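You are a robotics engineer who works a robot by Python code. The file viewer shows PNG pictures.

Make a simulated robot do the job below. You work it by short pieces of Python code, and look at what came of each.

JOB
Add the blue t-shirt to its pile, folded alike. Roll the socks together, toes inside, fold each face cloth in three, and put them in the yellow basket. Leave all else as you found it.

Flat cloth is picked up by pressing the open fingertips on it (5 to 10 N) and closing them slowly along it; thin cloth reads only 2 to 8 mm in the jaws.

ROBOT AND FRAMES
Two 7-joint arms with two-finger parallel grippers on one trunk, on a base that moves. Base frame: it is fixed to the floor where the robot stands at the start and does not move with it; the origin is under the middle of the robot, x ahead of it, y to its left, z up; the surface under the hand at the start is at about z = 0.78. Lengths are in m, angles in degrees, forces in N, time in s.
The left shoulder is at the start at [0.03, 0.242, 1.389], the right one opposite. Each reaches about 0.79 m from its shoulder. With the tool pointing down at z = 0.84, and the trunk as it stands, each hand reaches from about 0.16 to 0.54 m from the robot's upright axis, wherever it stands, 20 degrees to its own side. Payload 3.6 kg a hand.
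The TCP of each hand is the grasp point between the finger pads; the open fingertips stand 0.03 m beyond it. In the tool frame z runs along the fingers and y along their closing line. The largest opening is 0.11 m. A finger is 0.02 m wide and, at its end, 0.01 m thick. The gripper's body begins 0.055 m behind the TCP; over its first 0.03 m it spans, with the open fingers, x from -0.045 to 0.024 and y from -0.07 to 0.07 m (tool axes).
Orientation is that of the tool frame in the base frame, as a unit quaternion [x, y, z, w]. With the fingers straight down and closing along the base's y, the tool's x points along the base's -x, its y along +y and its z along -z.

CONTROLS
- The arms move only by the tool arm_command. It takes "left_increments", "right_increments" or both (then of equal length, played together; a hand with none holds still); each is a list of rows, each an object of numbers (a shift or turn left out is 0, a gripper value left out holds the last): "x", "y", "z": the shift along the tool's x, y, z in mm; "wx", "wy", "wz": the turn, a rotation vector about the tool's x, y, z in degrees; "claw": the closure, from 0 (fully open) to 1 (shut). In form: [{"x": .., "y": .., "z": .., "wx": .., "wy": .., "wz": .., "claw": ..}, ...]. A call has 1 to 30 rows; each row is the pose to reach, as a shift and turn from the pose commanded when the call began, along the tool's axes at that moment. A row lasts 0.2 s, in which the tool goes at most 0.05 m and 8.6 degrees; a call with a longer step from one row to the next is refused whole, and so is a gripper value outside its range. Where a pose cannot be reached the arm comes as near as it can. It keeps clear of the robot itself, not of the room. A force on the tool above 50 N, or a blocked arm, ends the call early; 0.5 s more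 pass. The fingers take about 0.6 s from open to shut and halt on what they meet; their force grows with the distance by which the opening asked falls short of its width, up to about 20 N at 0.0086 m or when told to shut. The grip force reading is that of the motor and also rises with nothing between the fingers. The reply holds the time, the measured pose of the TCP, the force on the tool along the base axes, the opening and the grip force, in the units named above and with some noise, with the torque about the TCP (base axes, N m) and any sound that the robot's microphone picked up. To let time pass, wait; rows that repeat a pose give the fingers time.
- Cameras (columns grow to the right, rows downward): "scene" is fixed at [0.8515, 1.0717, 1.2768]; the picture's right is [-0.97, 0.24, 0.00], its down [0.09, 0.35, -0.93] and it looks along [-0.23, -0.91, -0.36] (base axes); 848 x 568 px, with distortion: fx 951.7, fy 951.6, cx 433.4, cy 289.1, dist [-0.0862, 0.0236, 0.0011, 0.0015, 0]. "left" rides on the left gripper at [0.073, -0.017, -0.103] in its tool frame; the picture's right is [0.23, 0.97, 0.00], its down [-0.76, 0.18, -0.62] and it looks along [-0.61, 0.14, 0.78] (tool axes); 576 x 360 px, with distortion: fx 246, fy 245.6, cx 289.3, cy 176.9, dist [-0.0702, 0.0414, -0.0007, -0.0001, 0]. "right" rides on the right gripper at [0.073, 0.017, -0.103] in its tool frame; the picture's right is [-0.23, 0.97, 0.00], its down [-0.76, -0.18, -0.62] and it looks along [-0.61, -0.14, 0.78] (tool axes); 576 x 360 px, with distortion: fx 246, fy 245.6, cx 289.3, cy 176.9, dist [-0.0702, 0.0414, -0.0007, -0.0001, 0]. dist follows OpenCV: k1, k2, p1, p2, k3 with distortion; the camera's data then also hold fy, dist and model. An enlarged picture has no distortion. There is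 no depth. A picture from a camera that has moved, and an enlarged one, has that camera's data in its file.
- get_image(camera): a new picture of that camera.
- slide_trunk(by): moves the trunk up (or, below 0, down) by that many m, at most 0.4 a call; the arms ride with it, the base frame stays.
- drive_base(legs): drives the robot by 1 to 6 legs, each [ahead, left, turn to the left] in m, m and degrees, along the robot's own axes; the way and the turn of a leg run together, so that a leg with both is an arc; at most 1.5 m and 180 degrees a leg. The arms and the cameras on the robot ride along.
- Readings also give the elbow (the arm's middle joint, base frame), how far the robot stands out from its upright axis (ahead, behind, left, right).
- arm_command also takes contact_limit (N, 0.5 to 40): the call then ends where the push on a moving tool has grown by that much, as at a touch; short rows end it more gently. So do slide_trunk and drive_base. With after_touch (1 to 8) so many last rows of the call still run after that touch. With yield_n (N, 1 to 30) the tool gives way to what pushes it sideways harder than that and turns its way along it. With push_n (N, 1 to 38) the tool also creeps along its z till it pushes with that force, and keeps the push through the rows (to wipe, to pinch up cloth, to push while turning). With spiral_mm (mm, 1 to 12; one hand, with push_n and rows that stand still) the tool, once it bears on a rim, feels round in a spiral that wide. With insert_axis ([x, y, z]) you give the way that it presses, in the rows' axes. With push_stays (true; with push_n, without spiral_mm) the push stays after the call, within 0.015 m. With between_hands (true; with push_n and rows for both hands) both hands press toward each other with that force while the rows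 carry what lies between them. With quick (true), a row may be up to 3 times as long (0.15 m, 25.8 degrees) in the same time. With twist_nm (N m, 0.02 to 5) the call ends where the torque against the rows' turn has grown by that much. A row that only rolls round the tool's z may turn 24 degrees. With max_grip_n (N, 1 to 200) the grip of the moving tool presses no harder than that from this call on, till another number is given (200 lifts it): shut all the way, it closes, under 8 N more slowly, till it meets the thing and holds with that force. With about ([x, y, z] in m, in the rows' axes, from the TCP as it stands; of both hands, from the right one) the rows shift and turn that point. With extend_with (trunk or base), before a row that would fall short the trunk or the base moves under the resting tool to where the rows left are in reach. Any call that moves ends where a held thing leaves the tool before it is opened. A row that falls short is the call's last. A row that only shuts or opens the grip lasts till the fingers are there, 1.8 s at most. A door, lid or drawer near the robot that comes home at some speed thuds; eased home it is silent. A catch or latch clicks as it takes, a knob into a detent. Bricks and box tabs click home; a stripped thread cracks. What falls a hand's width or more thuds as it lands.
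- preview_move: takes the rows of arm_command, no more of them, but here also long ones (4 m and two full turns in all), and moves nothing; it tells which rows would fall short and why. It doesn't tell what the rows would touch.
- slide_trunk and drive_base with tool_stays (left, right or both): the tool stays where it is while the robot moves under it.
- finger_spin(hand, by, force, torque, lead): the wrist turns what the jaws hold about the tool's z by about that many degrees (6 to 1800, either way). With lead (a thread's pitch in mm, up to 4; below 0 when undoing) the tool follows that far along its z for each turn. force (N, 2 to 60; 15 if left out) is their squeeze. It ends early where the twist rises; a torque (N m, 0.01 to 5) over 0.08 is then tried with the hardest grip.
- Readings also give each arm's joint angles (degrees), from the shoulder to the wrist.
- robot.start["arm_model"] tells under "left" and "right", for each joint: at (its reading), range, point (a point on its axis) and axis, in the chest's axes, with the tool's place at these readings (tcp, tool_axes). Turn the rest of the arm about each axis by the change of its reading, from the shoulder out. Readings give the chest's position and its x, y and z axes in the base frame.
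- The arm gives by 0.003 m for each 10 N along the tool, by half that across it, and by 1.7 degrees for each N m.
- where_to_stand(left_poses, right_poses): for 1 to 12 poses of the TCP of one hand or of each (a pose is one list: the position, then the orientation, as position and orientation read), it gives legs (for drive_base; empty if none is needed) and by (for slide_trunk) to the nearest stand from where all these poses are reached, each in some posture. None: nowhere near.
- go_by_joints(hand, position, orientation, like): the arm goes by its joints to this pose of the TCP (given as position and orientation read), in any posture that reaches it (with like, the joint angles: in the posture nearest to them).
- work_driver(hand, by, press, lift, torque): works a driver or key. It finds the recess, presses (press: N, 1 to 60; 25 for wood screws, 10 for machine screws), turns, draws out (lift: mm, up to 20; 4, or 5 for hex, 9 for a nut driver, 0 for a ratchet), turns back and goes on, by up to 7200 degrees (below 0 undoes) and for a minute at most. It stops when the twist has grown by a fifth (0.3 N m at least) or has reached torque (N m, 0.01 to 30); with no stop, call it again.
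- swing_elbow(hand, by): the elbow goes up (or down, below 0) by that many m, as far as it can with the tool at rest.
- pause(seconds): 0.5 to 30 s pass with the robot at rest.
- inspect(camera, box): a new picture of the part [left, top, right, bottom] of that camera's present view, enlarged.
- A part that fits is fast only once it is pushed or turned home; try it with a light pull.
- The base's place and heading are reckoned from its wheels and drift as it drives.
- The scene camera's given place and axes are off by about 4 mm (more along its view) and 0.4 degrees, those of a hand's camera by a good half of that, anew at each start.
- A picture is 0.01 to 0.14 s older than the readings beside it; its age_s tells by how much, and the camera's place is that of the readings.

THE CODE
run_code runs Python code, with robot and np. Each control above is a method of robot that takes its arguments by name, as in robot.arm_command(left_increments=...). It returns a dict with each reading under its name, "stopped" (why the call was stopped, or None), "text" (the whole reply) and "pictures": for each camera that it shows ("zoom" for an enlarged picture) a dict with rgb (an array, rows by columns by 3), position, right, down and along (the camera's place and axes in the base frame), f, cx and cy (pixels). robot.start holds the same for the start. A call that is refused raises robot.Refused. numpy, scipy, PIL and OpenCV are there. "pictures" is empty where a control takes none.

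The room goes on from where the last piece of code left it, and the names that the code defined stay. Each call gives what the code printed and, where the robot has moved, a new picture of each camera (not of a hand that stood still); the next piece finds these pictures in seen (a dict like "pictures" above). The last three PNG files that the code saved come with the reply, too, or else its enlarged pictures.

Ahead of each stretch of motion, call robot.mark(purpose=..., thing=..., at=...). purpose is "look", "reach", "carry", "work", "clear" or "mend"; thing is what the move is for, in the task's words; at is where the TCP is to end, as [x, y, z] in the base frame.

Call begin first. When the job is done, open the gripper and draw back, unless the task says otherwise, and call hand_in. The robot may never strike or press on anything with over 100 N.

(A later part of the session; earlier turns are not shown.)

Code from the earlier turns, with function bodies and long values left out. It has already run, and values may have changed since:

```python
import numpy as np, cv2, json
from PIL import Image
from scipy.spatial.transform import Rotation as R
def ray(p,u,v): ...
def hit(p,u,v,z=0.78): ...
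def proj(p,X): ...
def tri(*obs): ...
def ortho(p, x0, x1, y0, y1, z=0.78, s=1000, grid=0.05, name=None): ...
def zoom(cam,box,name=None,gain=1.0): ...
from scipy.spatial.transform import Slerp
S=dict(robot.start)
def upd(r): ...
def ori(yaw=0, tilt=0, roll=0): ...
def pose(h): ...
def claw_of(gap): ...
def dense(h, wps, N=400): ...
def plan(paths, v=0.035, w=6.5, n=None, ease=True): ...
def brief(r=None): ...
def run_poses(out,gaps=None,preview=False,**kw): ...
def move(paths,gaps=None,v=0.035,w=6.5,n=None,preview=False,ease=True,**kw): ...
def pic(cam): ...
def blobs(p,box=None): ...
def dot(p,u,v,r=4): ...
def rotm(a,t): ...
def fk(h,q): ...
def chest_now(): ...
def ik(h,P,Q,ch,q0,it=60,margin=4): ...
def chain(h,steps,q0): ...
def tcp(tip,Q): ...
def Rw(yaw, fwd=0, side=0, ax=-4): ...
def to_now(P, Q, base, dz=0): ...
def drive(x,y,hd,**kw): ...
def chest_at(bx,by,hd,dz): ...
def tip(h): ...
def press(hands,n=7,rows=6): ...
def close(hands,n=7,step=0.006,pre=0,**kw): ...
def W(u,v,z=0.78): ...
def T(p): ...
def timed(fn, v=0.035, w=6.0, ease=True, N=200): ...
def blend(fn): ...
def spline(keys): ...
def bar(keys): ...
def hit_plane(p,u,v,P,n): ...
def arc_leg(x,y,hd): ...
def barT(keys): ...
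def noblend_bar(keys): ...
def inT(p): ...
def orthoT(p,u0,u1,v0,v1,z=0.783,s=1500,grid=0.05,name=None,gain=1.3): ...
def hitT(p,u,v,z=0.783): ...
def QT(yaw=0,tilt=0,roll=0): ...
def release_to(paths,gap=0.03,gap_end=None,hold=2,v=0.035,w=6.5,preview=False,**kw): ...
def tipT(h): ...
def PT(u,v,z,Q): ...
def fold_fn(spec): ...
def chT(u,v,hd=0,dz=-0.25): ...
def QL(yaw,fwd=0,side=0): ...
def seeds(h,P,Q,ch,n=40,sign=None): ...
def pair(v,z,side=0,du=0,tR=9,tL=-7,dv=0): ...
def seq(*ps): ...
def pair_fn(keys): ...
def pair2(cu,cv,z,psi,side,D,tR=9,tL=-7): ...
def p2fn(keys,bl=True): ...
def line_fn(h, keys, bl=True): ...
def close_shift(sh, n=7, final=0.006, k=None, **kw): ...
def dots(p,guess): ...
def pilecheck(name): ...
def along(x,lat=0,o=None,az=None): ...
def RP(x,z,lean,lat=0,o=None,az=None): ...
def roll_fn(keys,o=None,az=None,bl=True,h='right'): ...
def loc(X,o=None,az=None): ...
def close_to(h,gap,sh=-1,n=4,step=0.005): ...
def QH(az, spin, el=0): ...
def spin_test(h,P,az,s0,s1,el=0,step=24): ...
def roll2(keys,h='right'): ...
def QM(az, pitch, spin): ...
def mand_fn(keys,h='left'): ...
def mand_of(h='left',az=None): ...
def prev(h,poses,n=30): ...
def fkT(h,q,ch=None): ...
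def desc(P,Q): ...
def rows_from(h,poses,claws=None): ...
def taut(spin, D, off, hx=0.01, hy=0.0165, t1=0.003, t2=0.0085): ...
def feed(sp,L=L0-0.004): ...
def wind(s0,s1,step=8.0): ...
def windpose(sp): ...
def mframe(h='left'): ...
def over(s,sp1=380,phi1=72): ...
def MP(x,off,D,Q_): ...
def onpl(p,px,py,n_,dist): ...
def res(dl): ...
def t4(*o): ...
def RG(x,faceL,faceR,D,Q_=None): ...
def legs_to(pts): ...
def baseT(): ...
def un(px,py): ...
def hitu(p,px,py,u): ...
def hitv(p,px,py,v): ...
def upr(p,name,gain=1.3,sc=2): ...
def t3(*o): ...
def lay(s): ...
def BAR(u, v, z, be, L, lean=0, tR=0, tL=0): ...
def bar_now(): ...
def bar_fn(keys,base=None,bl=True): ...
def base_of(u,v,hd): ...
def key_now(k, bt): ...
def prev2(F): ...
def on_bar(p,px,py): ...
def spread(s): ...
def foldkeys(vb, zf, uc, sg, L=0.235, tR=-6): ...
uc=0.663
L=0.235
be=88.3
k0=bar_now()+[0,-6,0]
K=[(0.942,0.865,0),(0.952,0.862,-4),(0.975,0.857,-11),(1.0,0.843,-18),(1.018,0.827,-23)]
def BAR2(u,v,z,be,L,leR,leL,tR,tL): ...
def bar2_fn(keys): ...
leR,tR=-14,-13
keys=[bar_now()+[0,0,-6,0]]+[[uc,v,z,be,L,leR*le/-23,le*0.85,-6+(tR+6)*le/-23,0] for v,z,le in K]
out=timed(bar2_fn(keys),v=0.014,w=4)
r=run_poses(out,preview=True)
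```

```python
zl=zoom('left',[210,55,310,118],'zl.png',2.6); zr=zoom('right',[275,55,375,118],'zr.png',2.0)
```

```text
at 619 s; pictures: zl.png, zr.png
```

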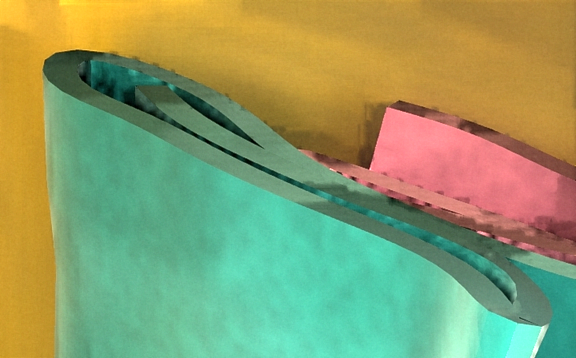

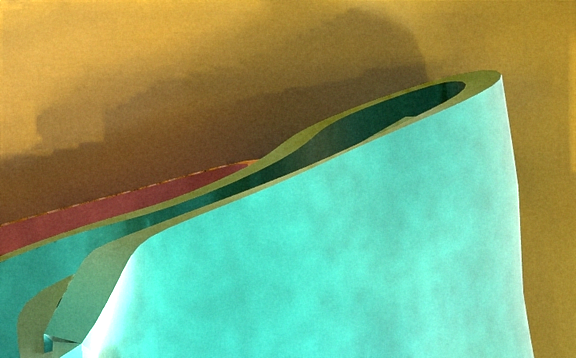

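```python
k1=BAR2(uc,1.034,0.829,be,L,-10,-17,-13,0); k2=BAR2(uc,1.038,0.862,be,L,-4,-10,-13,0)
paths={'left':[k1['left'],k2['left'],PT(0.56,1.06,0.93,QT(-2,6,0)),PT(0.60,1.10,1.00,QT(-5,18,0))],
       'right':[k1['right'],k2['right'],PT(0.80,0.99,0.93,QT(178,-16,0)),PT(0.83,0.93,0.99,QT(178,-24,0))]}
r=release_to(paths,gap=0.03,gap_end=0.04,hold=2,v=0.025,w=4.5,preview=True)
if 'every row' in r['text']:
    robot.mark(purpose='clear',thing='teal face cloth (let go, rise toward the grey cloth)',at=list(map(float,paths['right'][-1][0])))
    release_to(paths,gap=0.03,gap_end=0.04,hold=2,v=0.025,w=4.5); brief()
    pl,pr=pic('left'),pic('right')
    orthoT(pl,0.62,1.04,0.80,1.24,0.79,s=1700,name='ol.png',gain=1.5)
    orthoT(pr,0.62,1.04,0.80,1.24,0.79,s=1700,name='or.png',gain=1.5)
```

```text
14 rows; every row is in reach
left [0.6755 1.0517 1.0279] z_ax [ 0.3  -0.05 -0.95] y_ax [ 0.16  0.99 -0.  ] F [-0.1, -0.4, 0.3] gap 0.0402 gf 0.1 elb [0.5191, 1.3331, 1.182]
right [0.8891 0.8641 1.0174] z_ax [ 0.4  -0.05 -0.91] y_ax [-0.11 -0.99  0.  ] F [0.5, -0.1, -0.3] gap 0.04 gf 0.0 elb [0.621, 0.67, 1.1139]
t 623.2 base [0.1924, 0.9246, 6.5] chest [0.2623, 0.9337, 1.1379] stopped None
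at 623 s; pictures: scene, right, left, ol.png, or.png
```

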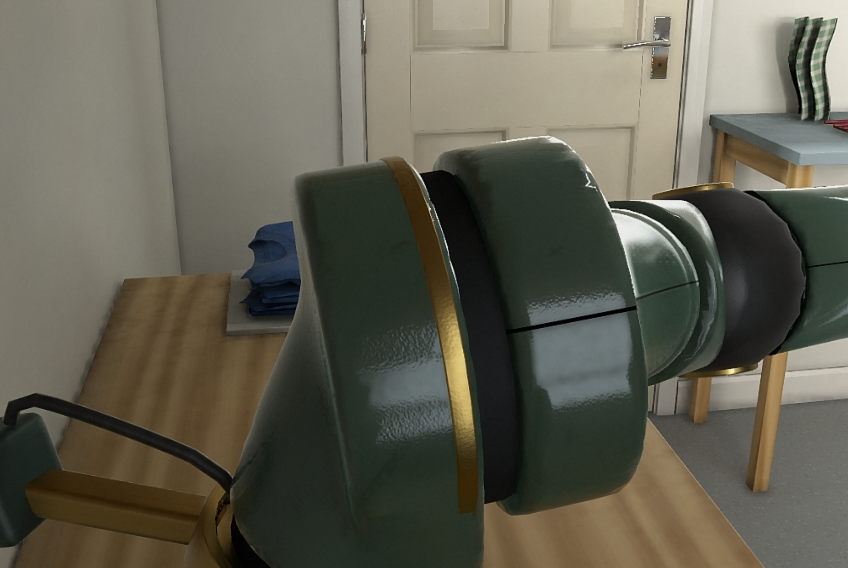

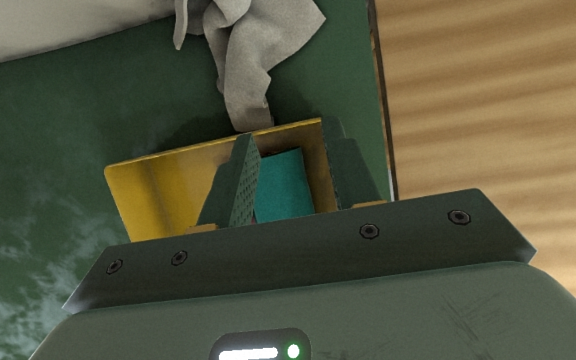

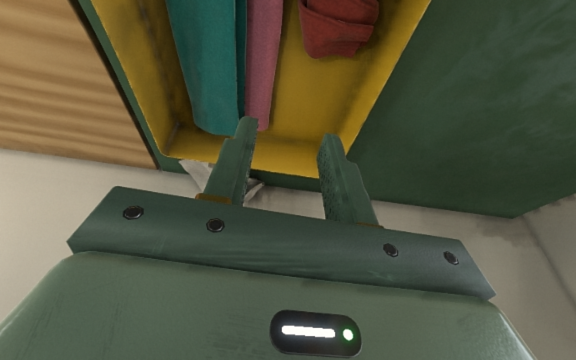

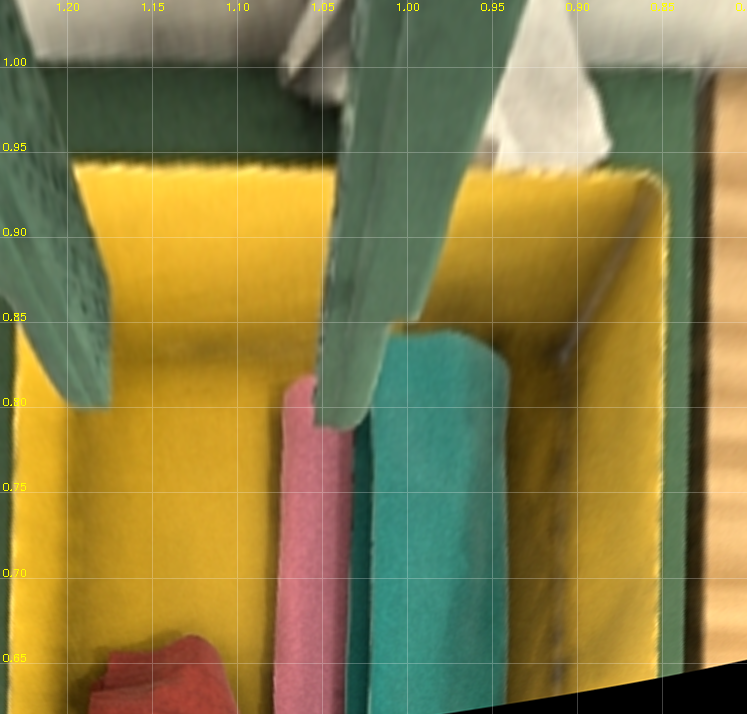

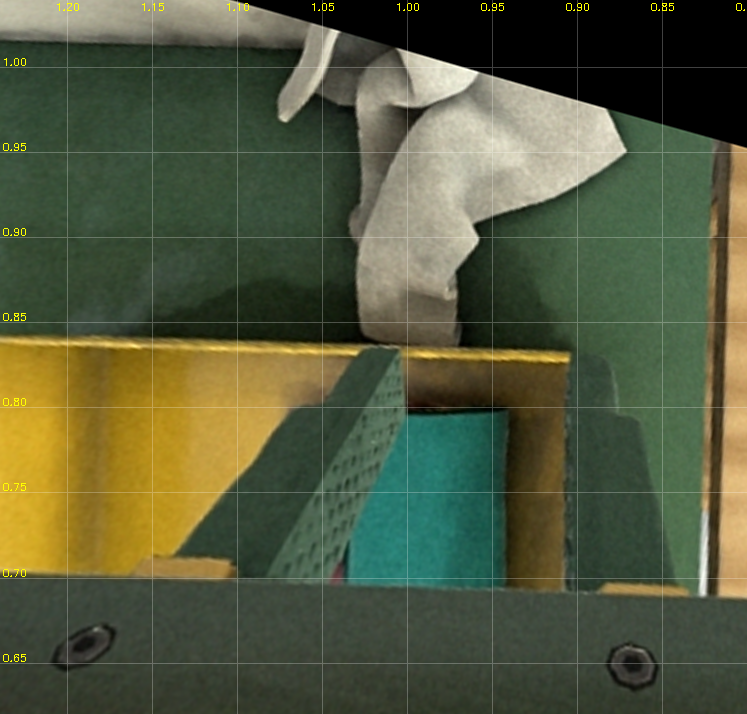

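```python
zr=zoom('right',[160,0,380,140],'zr.png',1.3); zl=zoom('left',[165,140,275,210],'zl.png',1.2)
print(T(np.array(pr['position'])),T(np.array(pl['position'])))
```

```text
[0.8429 0.9138 1.1395] [0.4904 1.093  1.1031]
at 623 s; pictures: zr.png, zl.png
```

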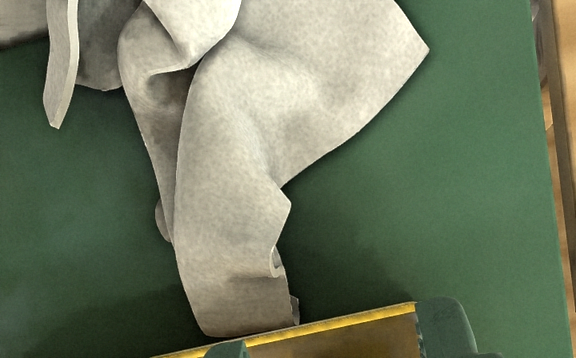

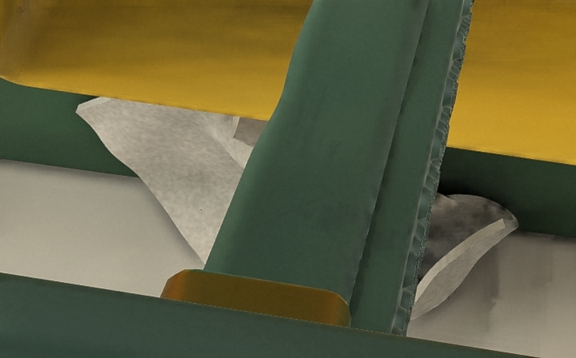

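```python
A_=t3((zr,429,50),(zl,77,108))
B_=t3((zr,57,127),(zl,503,221))
C_=t3((zr,290,205),(zl,235,117))
for px in [(429,50),(390,0),(350,130),(283,185)]:
    print(px,hitT(zr,*px,0.785).round(3))
for px in [(77,108),(130,165),(205,265)]:
    print(px,hitT(zl,*px,0.785).round(3),hitu(zl,*px,0.99).round(3))
```

```text
[0.953 0.875 0.787] rel [ 0.123 -0.055 -0.203] 0.0048
[0.964 1.069 0.808] rel [ 0.133  0.138 -0.182] 0.0043
[0.896 0.96  0.819] rel [ 0.065  0.029 -0.171] 0.0056
(429, 50) [0.952 0.871 0.785]
(390, 0) [0.979 0.885 0.785]
(350, 130) [0.926 0.918 0.785]
(283, 185) [0.91  0.96  0.785]
(77, 108) [0.959 0.878 0.785] [0.99  0.864 0.764]
(130, 165) [1.    0.893 0.785] [0.99  0.897 0.791]
(205, 265) [1.09  0.914 0.785] [0.99  0.944 0.838]
at 623 s; pictures: none, as the robot has not moved
```

```python
tg=[PT(0.90,0.90,0.93,QT(179,-27,0)),PT(0.945,0.888,0.84,QT(180,-28,0)),PT(0.961,0.886,0.785,QT(180,-28,0)),PT(0.945,0.87,0.88,QT(178,-30,0)),PT(0.90,0.82,1.02,QT(170,-34,0))]
for bt2 in [(0.12,0.94,26),(0.12,0.95,30),(0.12,0.97,32),(0.12,0.96,36)]:
    B_=base_of(*bt2); p0=pose('right')
    ps_=[to_now(*p0,B_)]+[to_now(*t,B_) for t in tg]
    print(bt2,prev('right',ps_)[:250])
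print(robot.start.keys())
print({k:S[k] for k in S if 'stands' in k or 'out' in k})
```

```text
(0.12, 0.94, 26) every row is in reach
(0.12, 0.95, 30) every row is in reach
(0.12, 0.97, 32) every row is in reach
(0.12, 0.96, 36) every row is in reach
dict_keys(['stopped', 'text', 'time_s', 'left_position', 'left_orientation', 'left_force', 'left_ft_torque', 'left_finger_gap', 'left_gripper_force', 'left_joint angles', 'left_elbow', 'right_position', 'right_orientation', 'right_force', 'right_ft_torque', 'right_finger_gap', 'right_gripper_force', 'right_joint angles', 'right_elbow', 'trunk travel left (down, up)', 'robot x, y, heading', 'stands out', 'chest position', 'chest axes', 'pictures', 'arm_model'])
{'stands out': [0.73, 0.31, 0.42, 0.38], "left joints allow a turn about the tool's z of": [300.0, -120.0], "right joints allow a turn about the tool's z of": [260.0, -80.0], 'left hand out of reach, approached as far as the arm can': 'row 7 (row 7: joint 2 at its end (1 is at the shoulder); short by 0.007 m and 0.0 degrees)'}
at 623 s; pictures: scene
```

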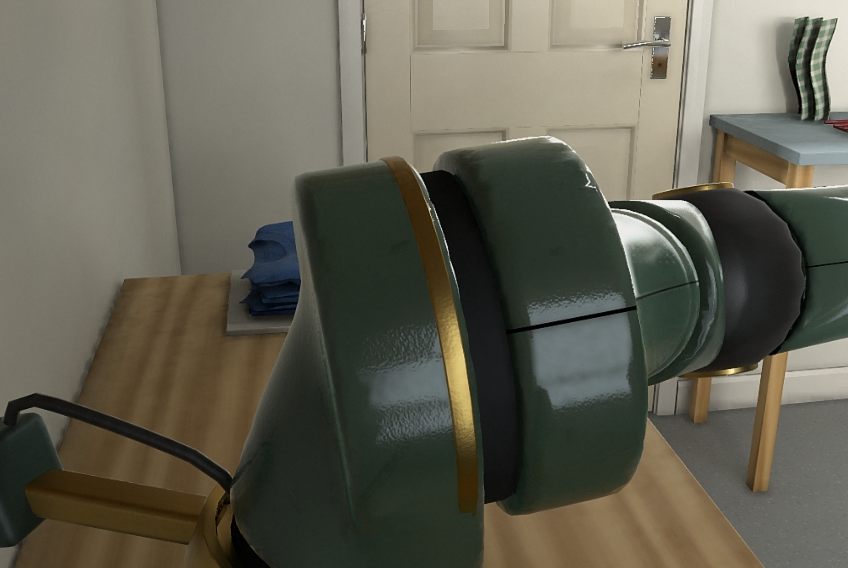

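```python
hov=PT(0.937,0.888,0.842,QT(180,-28,0))
robot.mark(purpose='reach',thing='grey face cloth (free corner)',at=list(map(float,hov[0])))
r=upd(robot.drive_base(legs=[[0,0,18]],tool_stays='right')); print(r['stopped'],baseT(),tipT('right'))
paths={'right':[PT(0.895,0.905,0.925,QT(179,-27,0)),hov]}
r=move(paths,{'right':0.04},v=0.028,preview=True)
if 'every row' in r['text']:
    move(paths,{'right':0.04},v=0.028); brief(); print(tipT('right'))
    pr=pic('right'); orthoT(pr,0.80,1.05,0.76,1.08,0.785,s=2400,name='or.png',gain=1.2,grid=0.02)
```

```text
None [ 0.122  0.94  29.2  ] [0.8304 0.9302 0.9904]
9 rows; every row is in reach
left [0.6132 1.1941 1.0279] z_ax [ 0.3   0.04 -0.95] y_ax [-0.15  0.99 -0.  ] F [0.0, -0.5, 0.1] gap 0.0402 gf 0.0 elb [0.3779, 1.4139, 1.1821]
right [0.9903 0.812  0.8681] z_ax [ 0.46 -0.04 -0.89] y_ax [-0.08 -1.    0.01] F [0.8, -0.1, 0.5] gap 0.04 gf 0.0 elb [0.661, 0.6581, 1.0421]
t 628.5 base [0.1952, 0.9278, 24.7] chest [0.2564, 0.9547, 1.1381] stopped None
[0.9375 0.8871 0.8415]
at 629 s; pictures: scene, right, left, or.png
```

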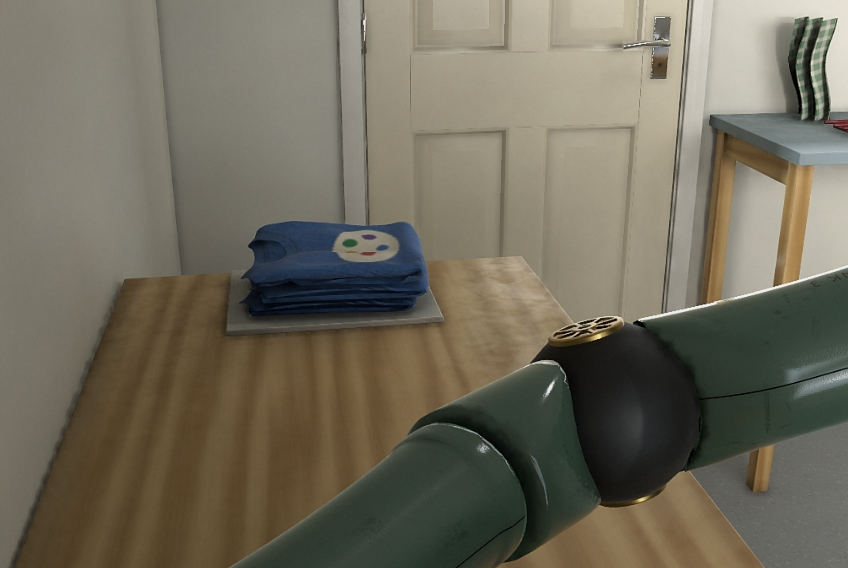

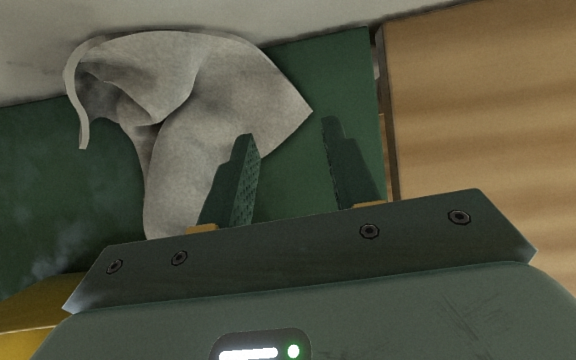

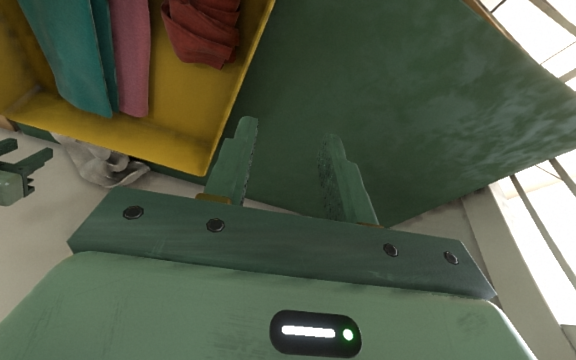

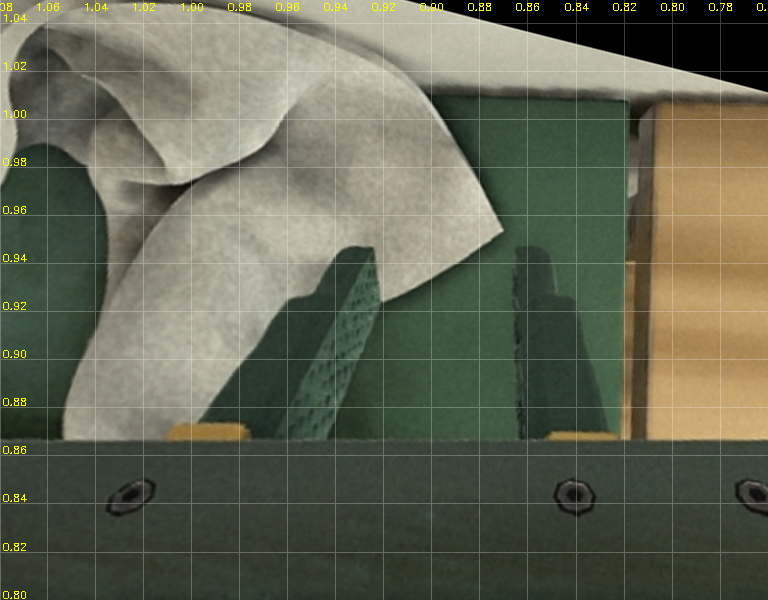

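```python
paths={'right':[PT(0.957,0.884,0.7935,QT(180,-28,0))]}
r=move(paths,{'right':0.04},v=0.018,preview=True)
if 'every row' in r['text']:
    robot.mark(purpose='reach',thing='grey face cloth (pinch its corner)',at=list(map(float,paths['right'][0][0])))
    move(paths,{'right':0.04},v=0.018,contact_limit=10); print(tipT('right'),S['right_force'])
    press(['right'],6); print(tipT('right'),S['right_force'])
    p1=pic('right'); Image.fromarray(p1['rgb']).save('a.png')
    close_shift({'right':0},n=6,final=0.007); brief(); print(tipT('right'))
    zoom('right',[190,40,390,165],'zr.png',1.2)
```

```text
5 rows; every row is in reach
[0.9565 0.8851 0.794 ] [0.9, 0.0, 0.2]
[0.9614 0.8857 0.7857] [-2.5, -0.3, 4.2]
left [0.6126 1.1946 1.0277] z_ax [ 0.3   0.04 -0.95] y_ax [-0.15  0.99 -0.  ] F [0.1, -0.5, 0.2] gap 0.0402 gf 0.1 elb [0.3779, 1.4139, 1.1821]
right [1.0151 0.8086 0.8119] z_ax [ 0.47 -0.02 -0.88] y_ax [-0.08 -1.   -0.02] F [-0.4, 3.8, 7.2] gap 0.006 gf 7.5 elb [0.6642, 0.6958, 1.0249]
t 640.1 base [0.1952, 0.9278, 24.7] chest [0.2559, 0.9552, 1.1382] stopped None
[0.9628 0.8862 0.7855]
at 640 s; pictures: scene, right, a.png, zr.png
```

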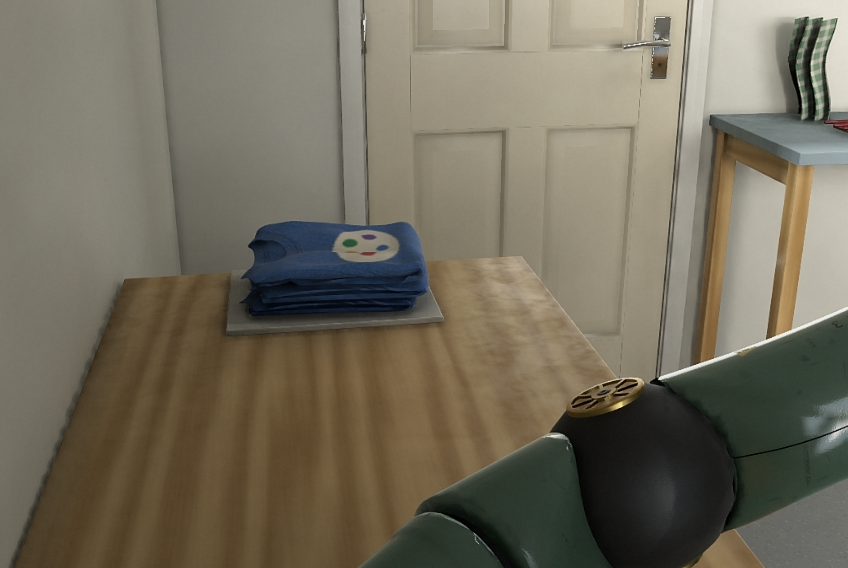

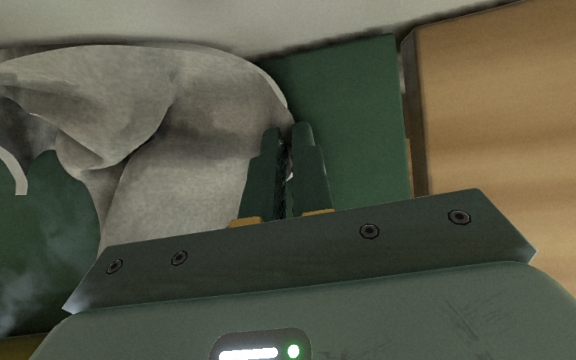

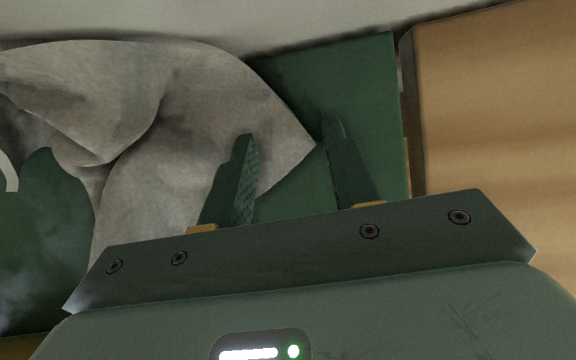

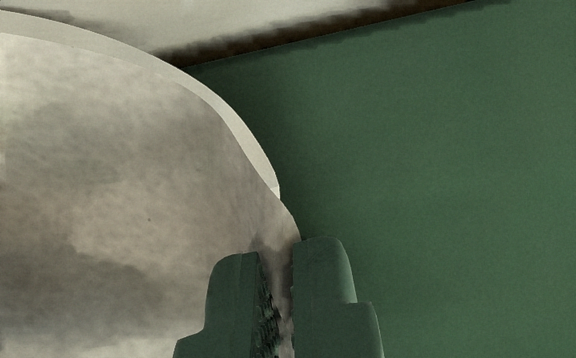

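```python
zoom('right',[235,100,345,200],'z0.png',2.0)
paths={'right':[PT(0.957,0.886,0.805,QT(180,-28,0)),PT(0.94,0.875,0.885,QT(178,-30,0))]}
r=move(paths,None,v=0.022,preview=True)
if 'every row' in r['text']:
    robot.mark(purpose='carry',thing='grey face cloth (lift by its corner)',at=list(map(float,paths['right'][-1][0])))
    move(paths,None,v=0.022); brief(); print(tipT('right'))
    zoom('right',[190,40,390,200],'zr.png',1.4)
```

```text
7 rows; every row is in reach
left [0.613  1.1943 1.0277] z_ax [ 0.3   0.04 -0.95] y_ax [-0.15  0.99 -0.  ] F [0.0, -0.5, 0.2] gap 0.0402 gf 0.2 elb [0.3779, 1.4139, 1.1821]
right [0.9909 0.7981 0.9076] z_ax [ 0.49 -0.07 -0.87] y_ax [-0.11 -0.99  0.01] F [0.4, -0.3, 0.0] gap 0.0045 gf 20.1 elb [0.6602, 0.6441, 1.0531]
t 641.8 base [0.1952, 0.9278, 24.7] chest [0.2564, 0.9549, 1.1382] stopped None
[0.9401 0.8726 0.8816]
at 642 s; pictures: scene, right, z0.png, zr.png
```

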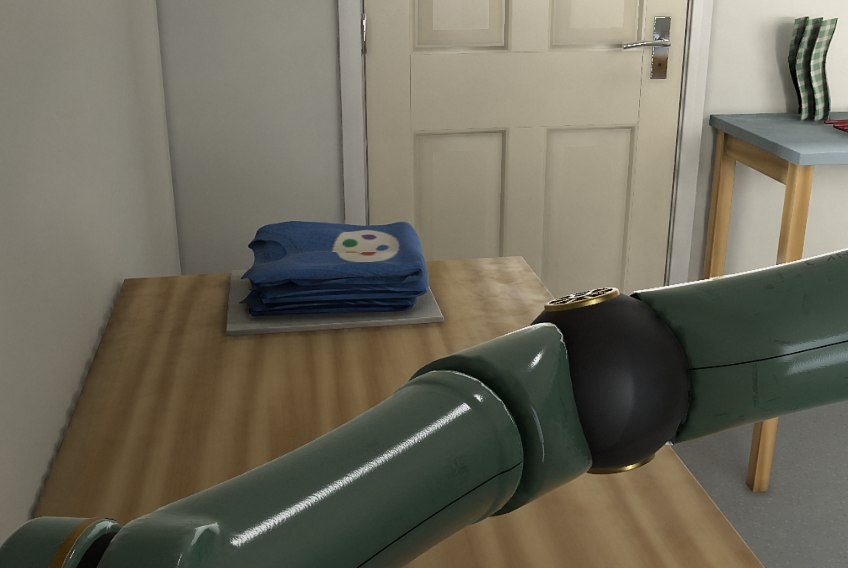

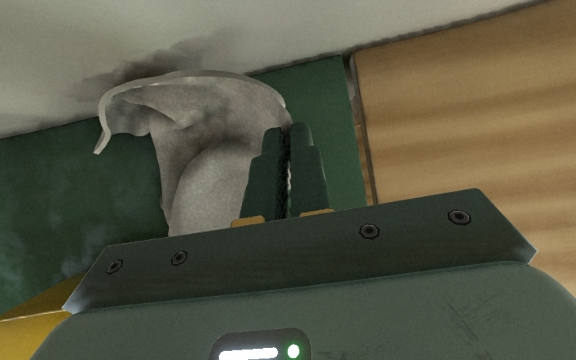

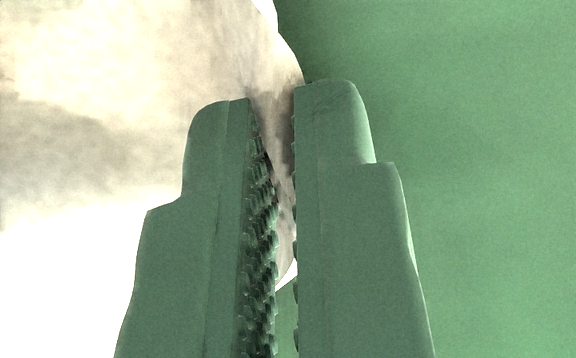

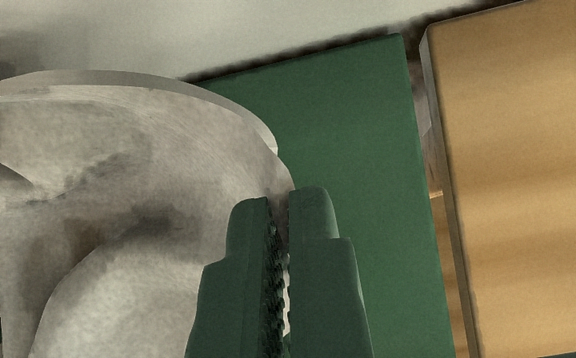

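```python
bw=(0.125,0.363,0); Bw=base_of(*bw)
Lend=to_now(*PT(0.52,0.52,1.02,QT(-75,55,0)),Bw); Rend=to_now(*PT(0.575,0.15,1.255,QT(118,0,-36)),Bw)
print(T(Lend[0]),T(Rend[0]))
pl0=pose('left')
def mid(a,b,s): return (a[0]+(b[0]-a[0])*s,Slerp([0,1],R.concatenate([a[1],b[1]]))(s))
Rk=[PT(0.90,0.85,1.0,QT(172,-30,-6)),PT(0.83,0.83,1.13,QT(163,-24,-18)),PT(0.72,0.85,1.23,QT(154,-12,-30)),Rend]
paths={'right':Rk,'left':[mid(pl0,Lend,s) for s in (0.25,0.5,0.75,1)]}
r=move(paths,{'left':0.05},v=0.035,w=6,preview=True)
```

```text
[0.3729 1.2876 1.0372] [0.609  0.959  1.2793]
19 rows; every row is in reach
at 642 s; pictures: scene
```

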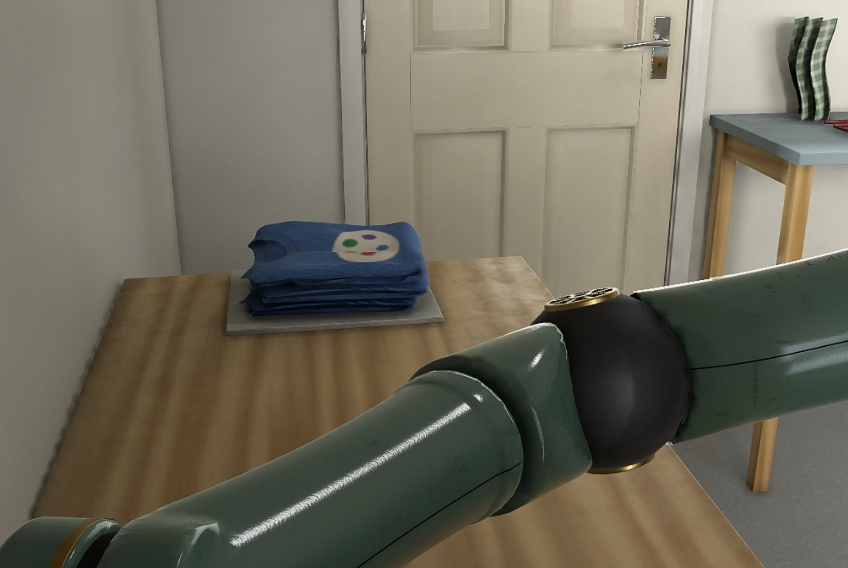

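```python
Rk=[PT(0.90,0.84,0.995,QT(172,-32,-6)),PT(0.82,0.795,1.10,QT(163,-28,-18)),PT(0.70,0.80,1.195,QT(154,-16,-30)),PT(0.635,0.865,1.25,QT(150,-6,-35)),Rend]
paths={'right':Rk,'left':[mid(pl0,Lend,s) for s in (0.2,0.4,0.6,0.8,1)]}
for p,q in Rk: print('wrist',T(p-0.19*q.apply([0,0,1])).round(2),'cam',T(p+q.apply([0.073,0.017,-0.103])).round(2))
r=move(paths,{'left':0.05},v=0.035,w=6,preview=True)
if 'every row' in r['text']:
    robot.mark(purpose='carry',thing='grey face cloth (lift until it hangs free)',at=list(map(float,Rend[0])))
    move(paths,{'left':0.05},v=0.035,w=6); brief(); print(tipT('right'),tipT('left'))
    upr(pic('left'),'ul.png')
```

```text
wrist [0.78 0.83 1.18] cam [0.89 0.81 1.14]
wrist [0.71 0.76 1.28] cam [0.81 0.74 1.24]
wrist [0.6  0.72 1.38] cam [0.7  0.71 1.32]
wrist [0.56 0.77 1.43] cam [0.64 0.76 1.36]
wrist [0.55 0.87 1.43] cam [0.63 0.86 1.35]
20 rows; every row is in reach
left [0.4731 1.2538 1.0365] z_ax [ 0.52 -0.63 -0.57] y_ax [0.77 0.64 0.  ] F [0.1, -0.7, -0.1] gap 0.0492 gf 0.1 elb [0.1091, 1.4889, 1.1121]
right [0.6827 0.9079 1.2785] z_ax [ 0.35  0.47 -0.81] y_ax [-0.49 -0.64 -0.59] F [1.2, 0.1, -0.6] gap 0.0042 gf 19.7 elb [0.6399, 0.61, 1.2351]
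t 647.7 base [0.1952, 0.9278, 24.7] chest [0.2562, 0.9549, 1.1382] stopped None
[0.6189 0.9735 1.2542] [0.3904 1.2694 1.0193]
at 648 s; pictures: scene, right, left, ul.png
```

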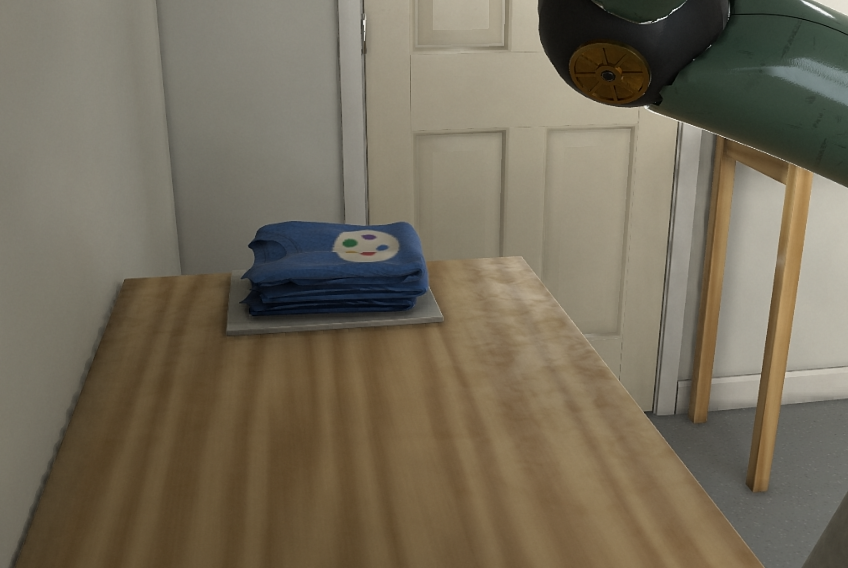

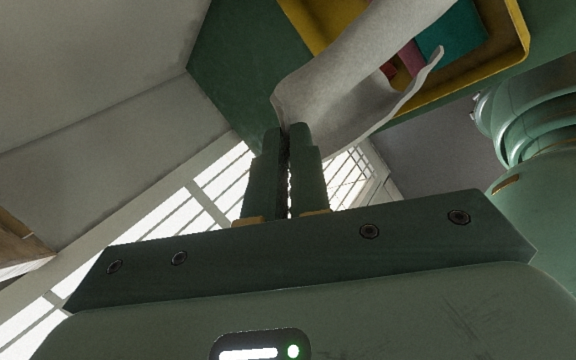

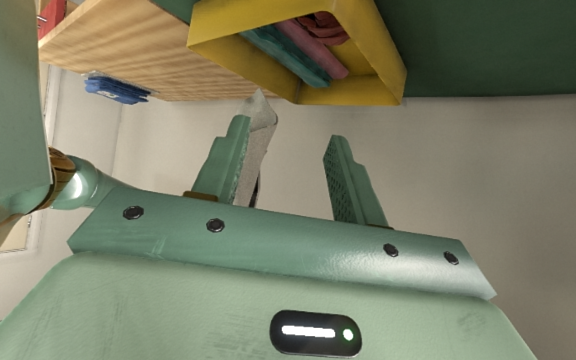

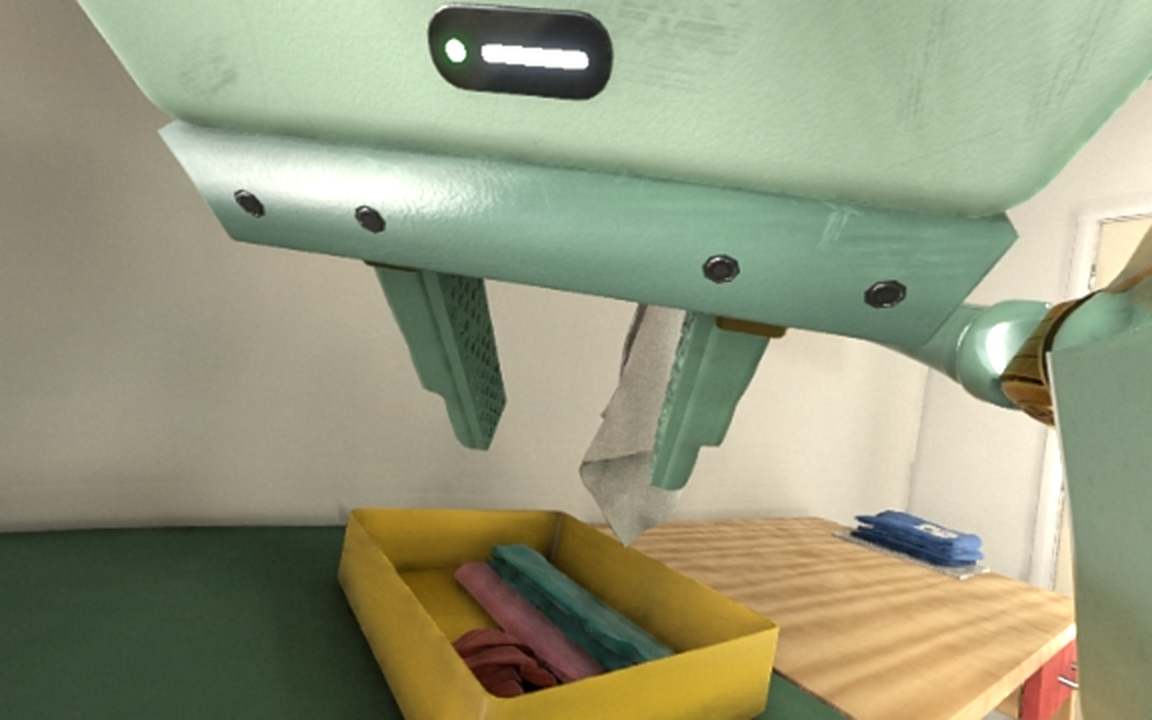

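```python
z=zoom('left',[200,0,380,112],None); upr(z,'zl.png',1.5,1)
legs=legs_to([(0.07,0.66,8),(0.125,0.363,0)]); print(legs)
robot.mark(purpose='carry',thing='grey face cloth (to the clear table top)',at=list(map(float,PT(0.575,0.15,1.255,QT(118,0,-36))[0])))
r=upd(robot.drive_base(legs=legs)); brief(); print(baseT(),tipT('left'),tipT('right'))
pl,pr,ps=pic('left'),pic('right'),pic('scene')
zs=zoom('scene',[330,0,560,340],'zs.png',1.5); upr(pl,'ul.png',1.1)
```

```text
[[-0.1393, -0.2505, -21.2], [0.0342, -0.3004, -8.0]]
left [0.5539 0.4906 1.0367] z_ax [ 0.14 -0.81 -0.57] y_ax [0.98 0.17 0.  ] F [-0.7, -0.4, -0.2] gap 0.0492 gf 0.0 elb [0.3549, 0.8741, 1.112]
right [0.5648 0.0864 1.2788] z_ax [ 0.54  0.23 -0.81] y_ax [-0.75 -0.32 -0.59] F [0.9, -0.2, -0.3] gap 0.004 gf 20.0 elb [0.3798, -0.1519, 1.235]
t 657.9 base [0.146, 0.3488, -4.9] chest [0.2178, 0.3384, 1.1381] stopped None
[ 0.118  0.359 -0.4  ] [0.5199 0.5087 1.0196] [0.5719 0.1386 1.2545]
at 660 s; pictures: scene, right, left, zl.png, zs.png, ul.png
```

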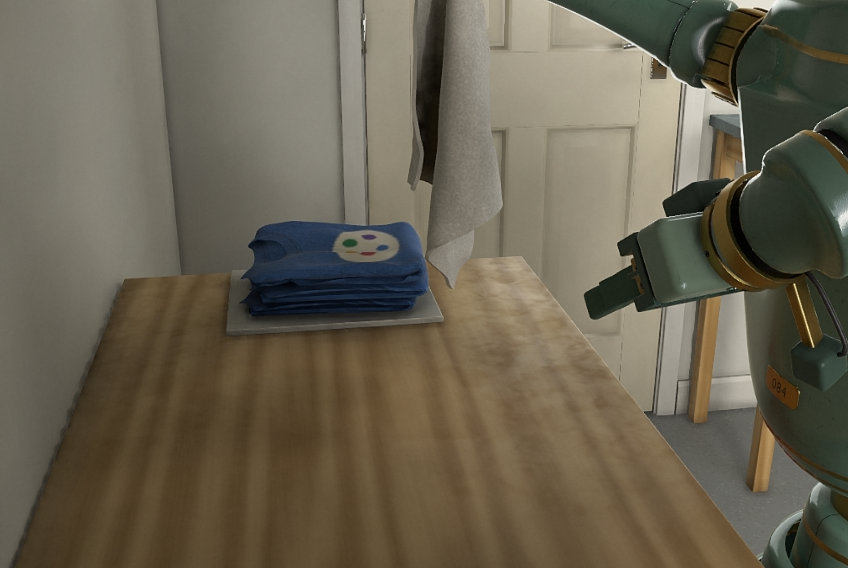

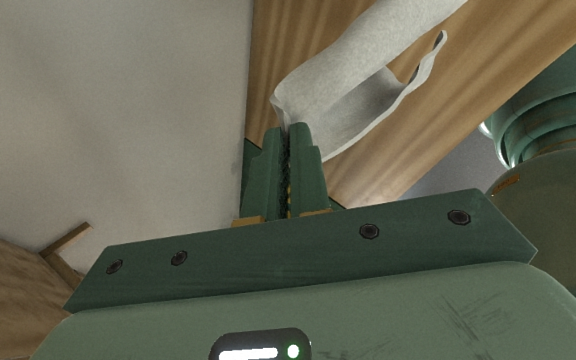

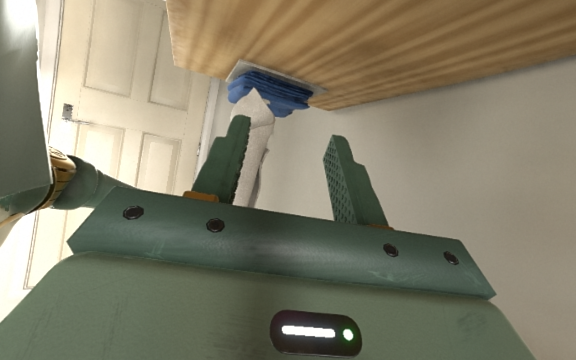

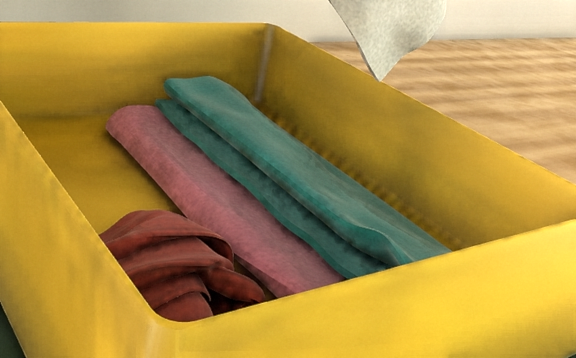

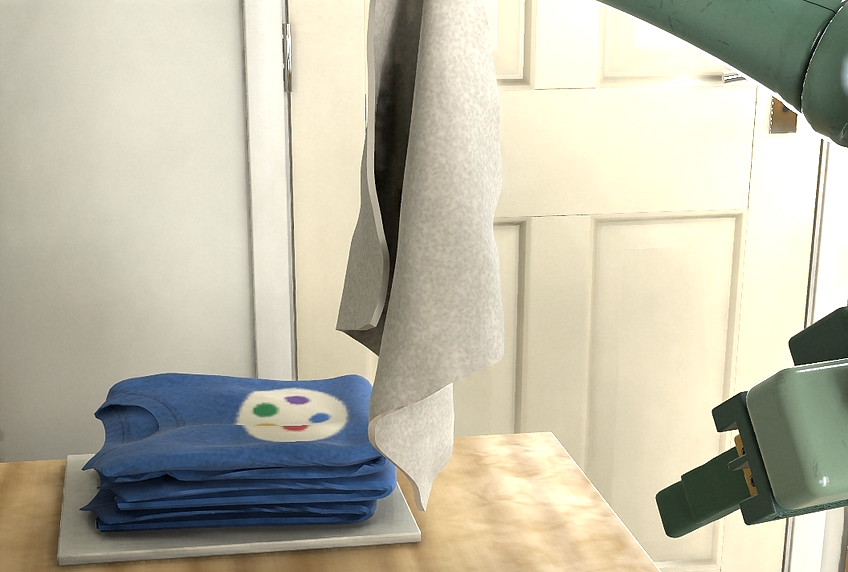

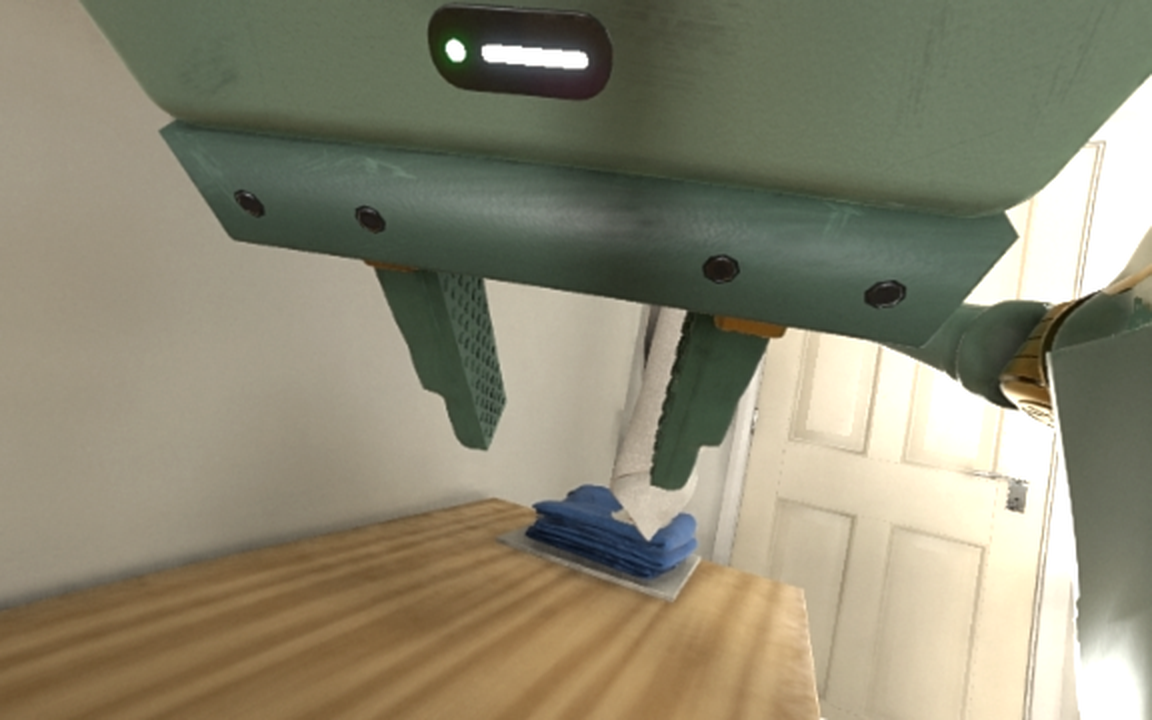

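```python
zr=zoom('right',[260,0,500,170],'zr.png',1.1); zs=zoom('scene',[390,110,540,300],'zs.png',1.4); zl=zoom('left',[205,70,315,210],None); upr(zl,'zl.png',1.1,1)
print(zl['rgb'].shape, zs['rgb'].shape, zr['rgb'].shape)
```

```text
(358, 576, 3) (572, 848, 3) (358, 576, 3)
at 666 s; pictures: zr.png, zs.png, zl.png
```

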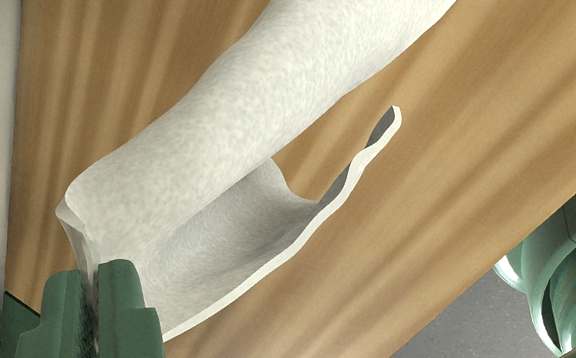

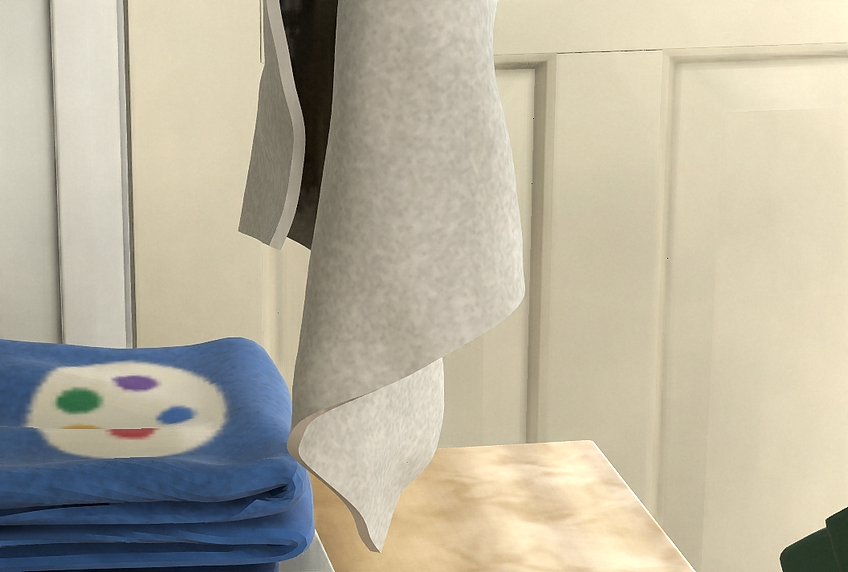

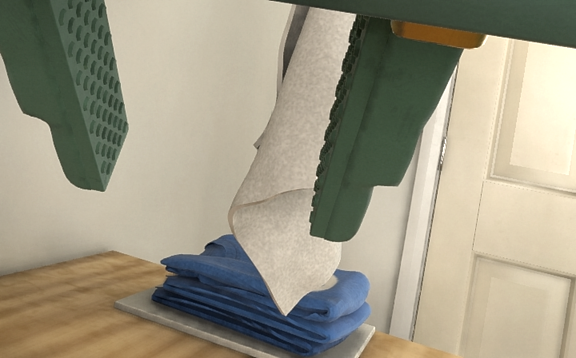

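```python
U=lambda x,y:(575-x,357-y)
print('corner2');c2=t3((zs,276,248),(zl,*U(258,148)))
print('bottom');t3((zs,379,552),(zl,*U(285,316)))
print('bulge');t3((zs,290,445),(zl,*U(229,215)))
def on_len(p,px,py,Ln,h='right'):
    o,d=ray(p,px,py); c=tip(h); b=(c-o)@d; q=b*b-((c-o)@(c-o)-Ln*Ln); return T(o+d*(b+np.sqrt(q)))
for Ln in (0.235,0.25,0.265):
    X=on_len(zr,396,107,Ln); print('corner1',Ln,X.round(3),'in zs',proj(zs,W(*X)).round(0))
for px,Ln in [((352,170),0.2),((318,203),0.26),((290,195),0.28),((272,158),0.3),((290,250),0.11),((165,340),0.03)]:
    X=on_len(zr,*px,Ln); print(px,X.round(3),proj(zs,W(*X)).round(0))
print(np.linalg.norm(c2-tipT('right')), T(np.array(pr['position'])))
```

```text
corner2
[0.619 0.167 1.014] rel [ 0.047  0.028 -0.24 ] 0.0017
bottom
[0.578 0.144 0.886] rel [ 0.006  0.005 -0.369] 0.0003
bulge
[0.62  0.209 0.959] rel [ 0.048  0.071 -0.295] 0.0056
corner1 0.235 [0.535 0.141 1.022] in zs [[495. 193.]]
corner1 0.25 [0.535 0.146 1.007] in zs [[496. 237.]]
corner1 0.265 [0.536 0.151 0.992] in zs [[497. 280.]]
(352, 170) [0.535 0.163 1.059] [[510. 106.]]
(318, 203) [0.545 0.215 1.007] [[515. 289.]]
(290, 195) [0.566 0.229 0.99 ] [[462. 354.]]
(272, 158) [0.593 0.222 0.967] [[378. 415.]]
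(290, 250) [0.536 0.161 1.153] [[ 514. -165.]]
(165, 340) [0.55  0.154 1.241] [[ 474. -437.]]
0.24669357545933426 [0.5242 0.0311 1.3506]
at 666 s; pictures: none, as the robot has not moved
```

```python
Rk=[PT(0.605,0.175,1.225,QT(62,8,-30)),PT(0.645,0.215,1.185,QT(2,20,-22))]
Lk=[PT(0.535,0.44,1.012,QT(-57,57,0)),PT(0.555,0.345,1.0,QT(-36,60,0))]
paths={'right':Rk,'left':Lk}
for p,q in Rk: print('wrist',T(p-0.19*q.apply([0,0,1])).round(2))
r=move(paths,{'left':0.036},v=0.03,w=5.5,preview=True)
```

```text
wrist [0.5  0.2  1.41]
wrist [0.57 0.29 1.38]
24 rows; left hand would fall short: row 8, 9, 10, 11, 12, 13, 14, 15, 16, 17, 18, 19, 20, 21, 22, 23, 24 (row 8: joint 4 at its end (1 is at the shoulder); short by 0.006 m and 1.0 degrees; the last pose is in reach with the trunk moved by 0.05 m; with extend_with the robot looks for a place from which the rows are in reach)
at 670 s; pictures: scene
```

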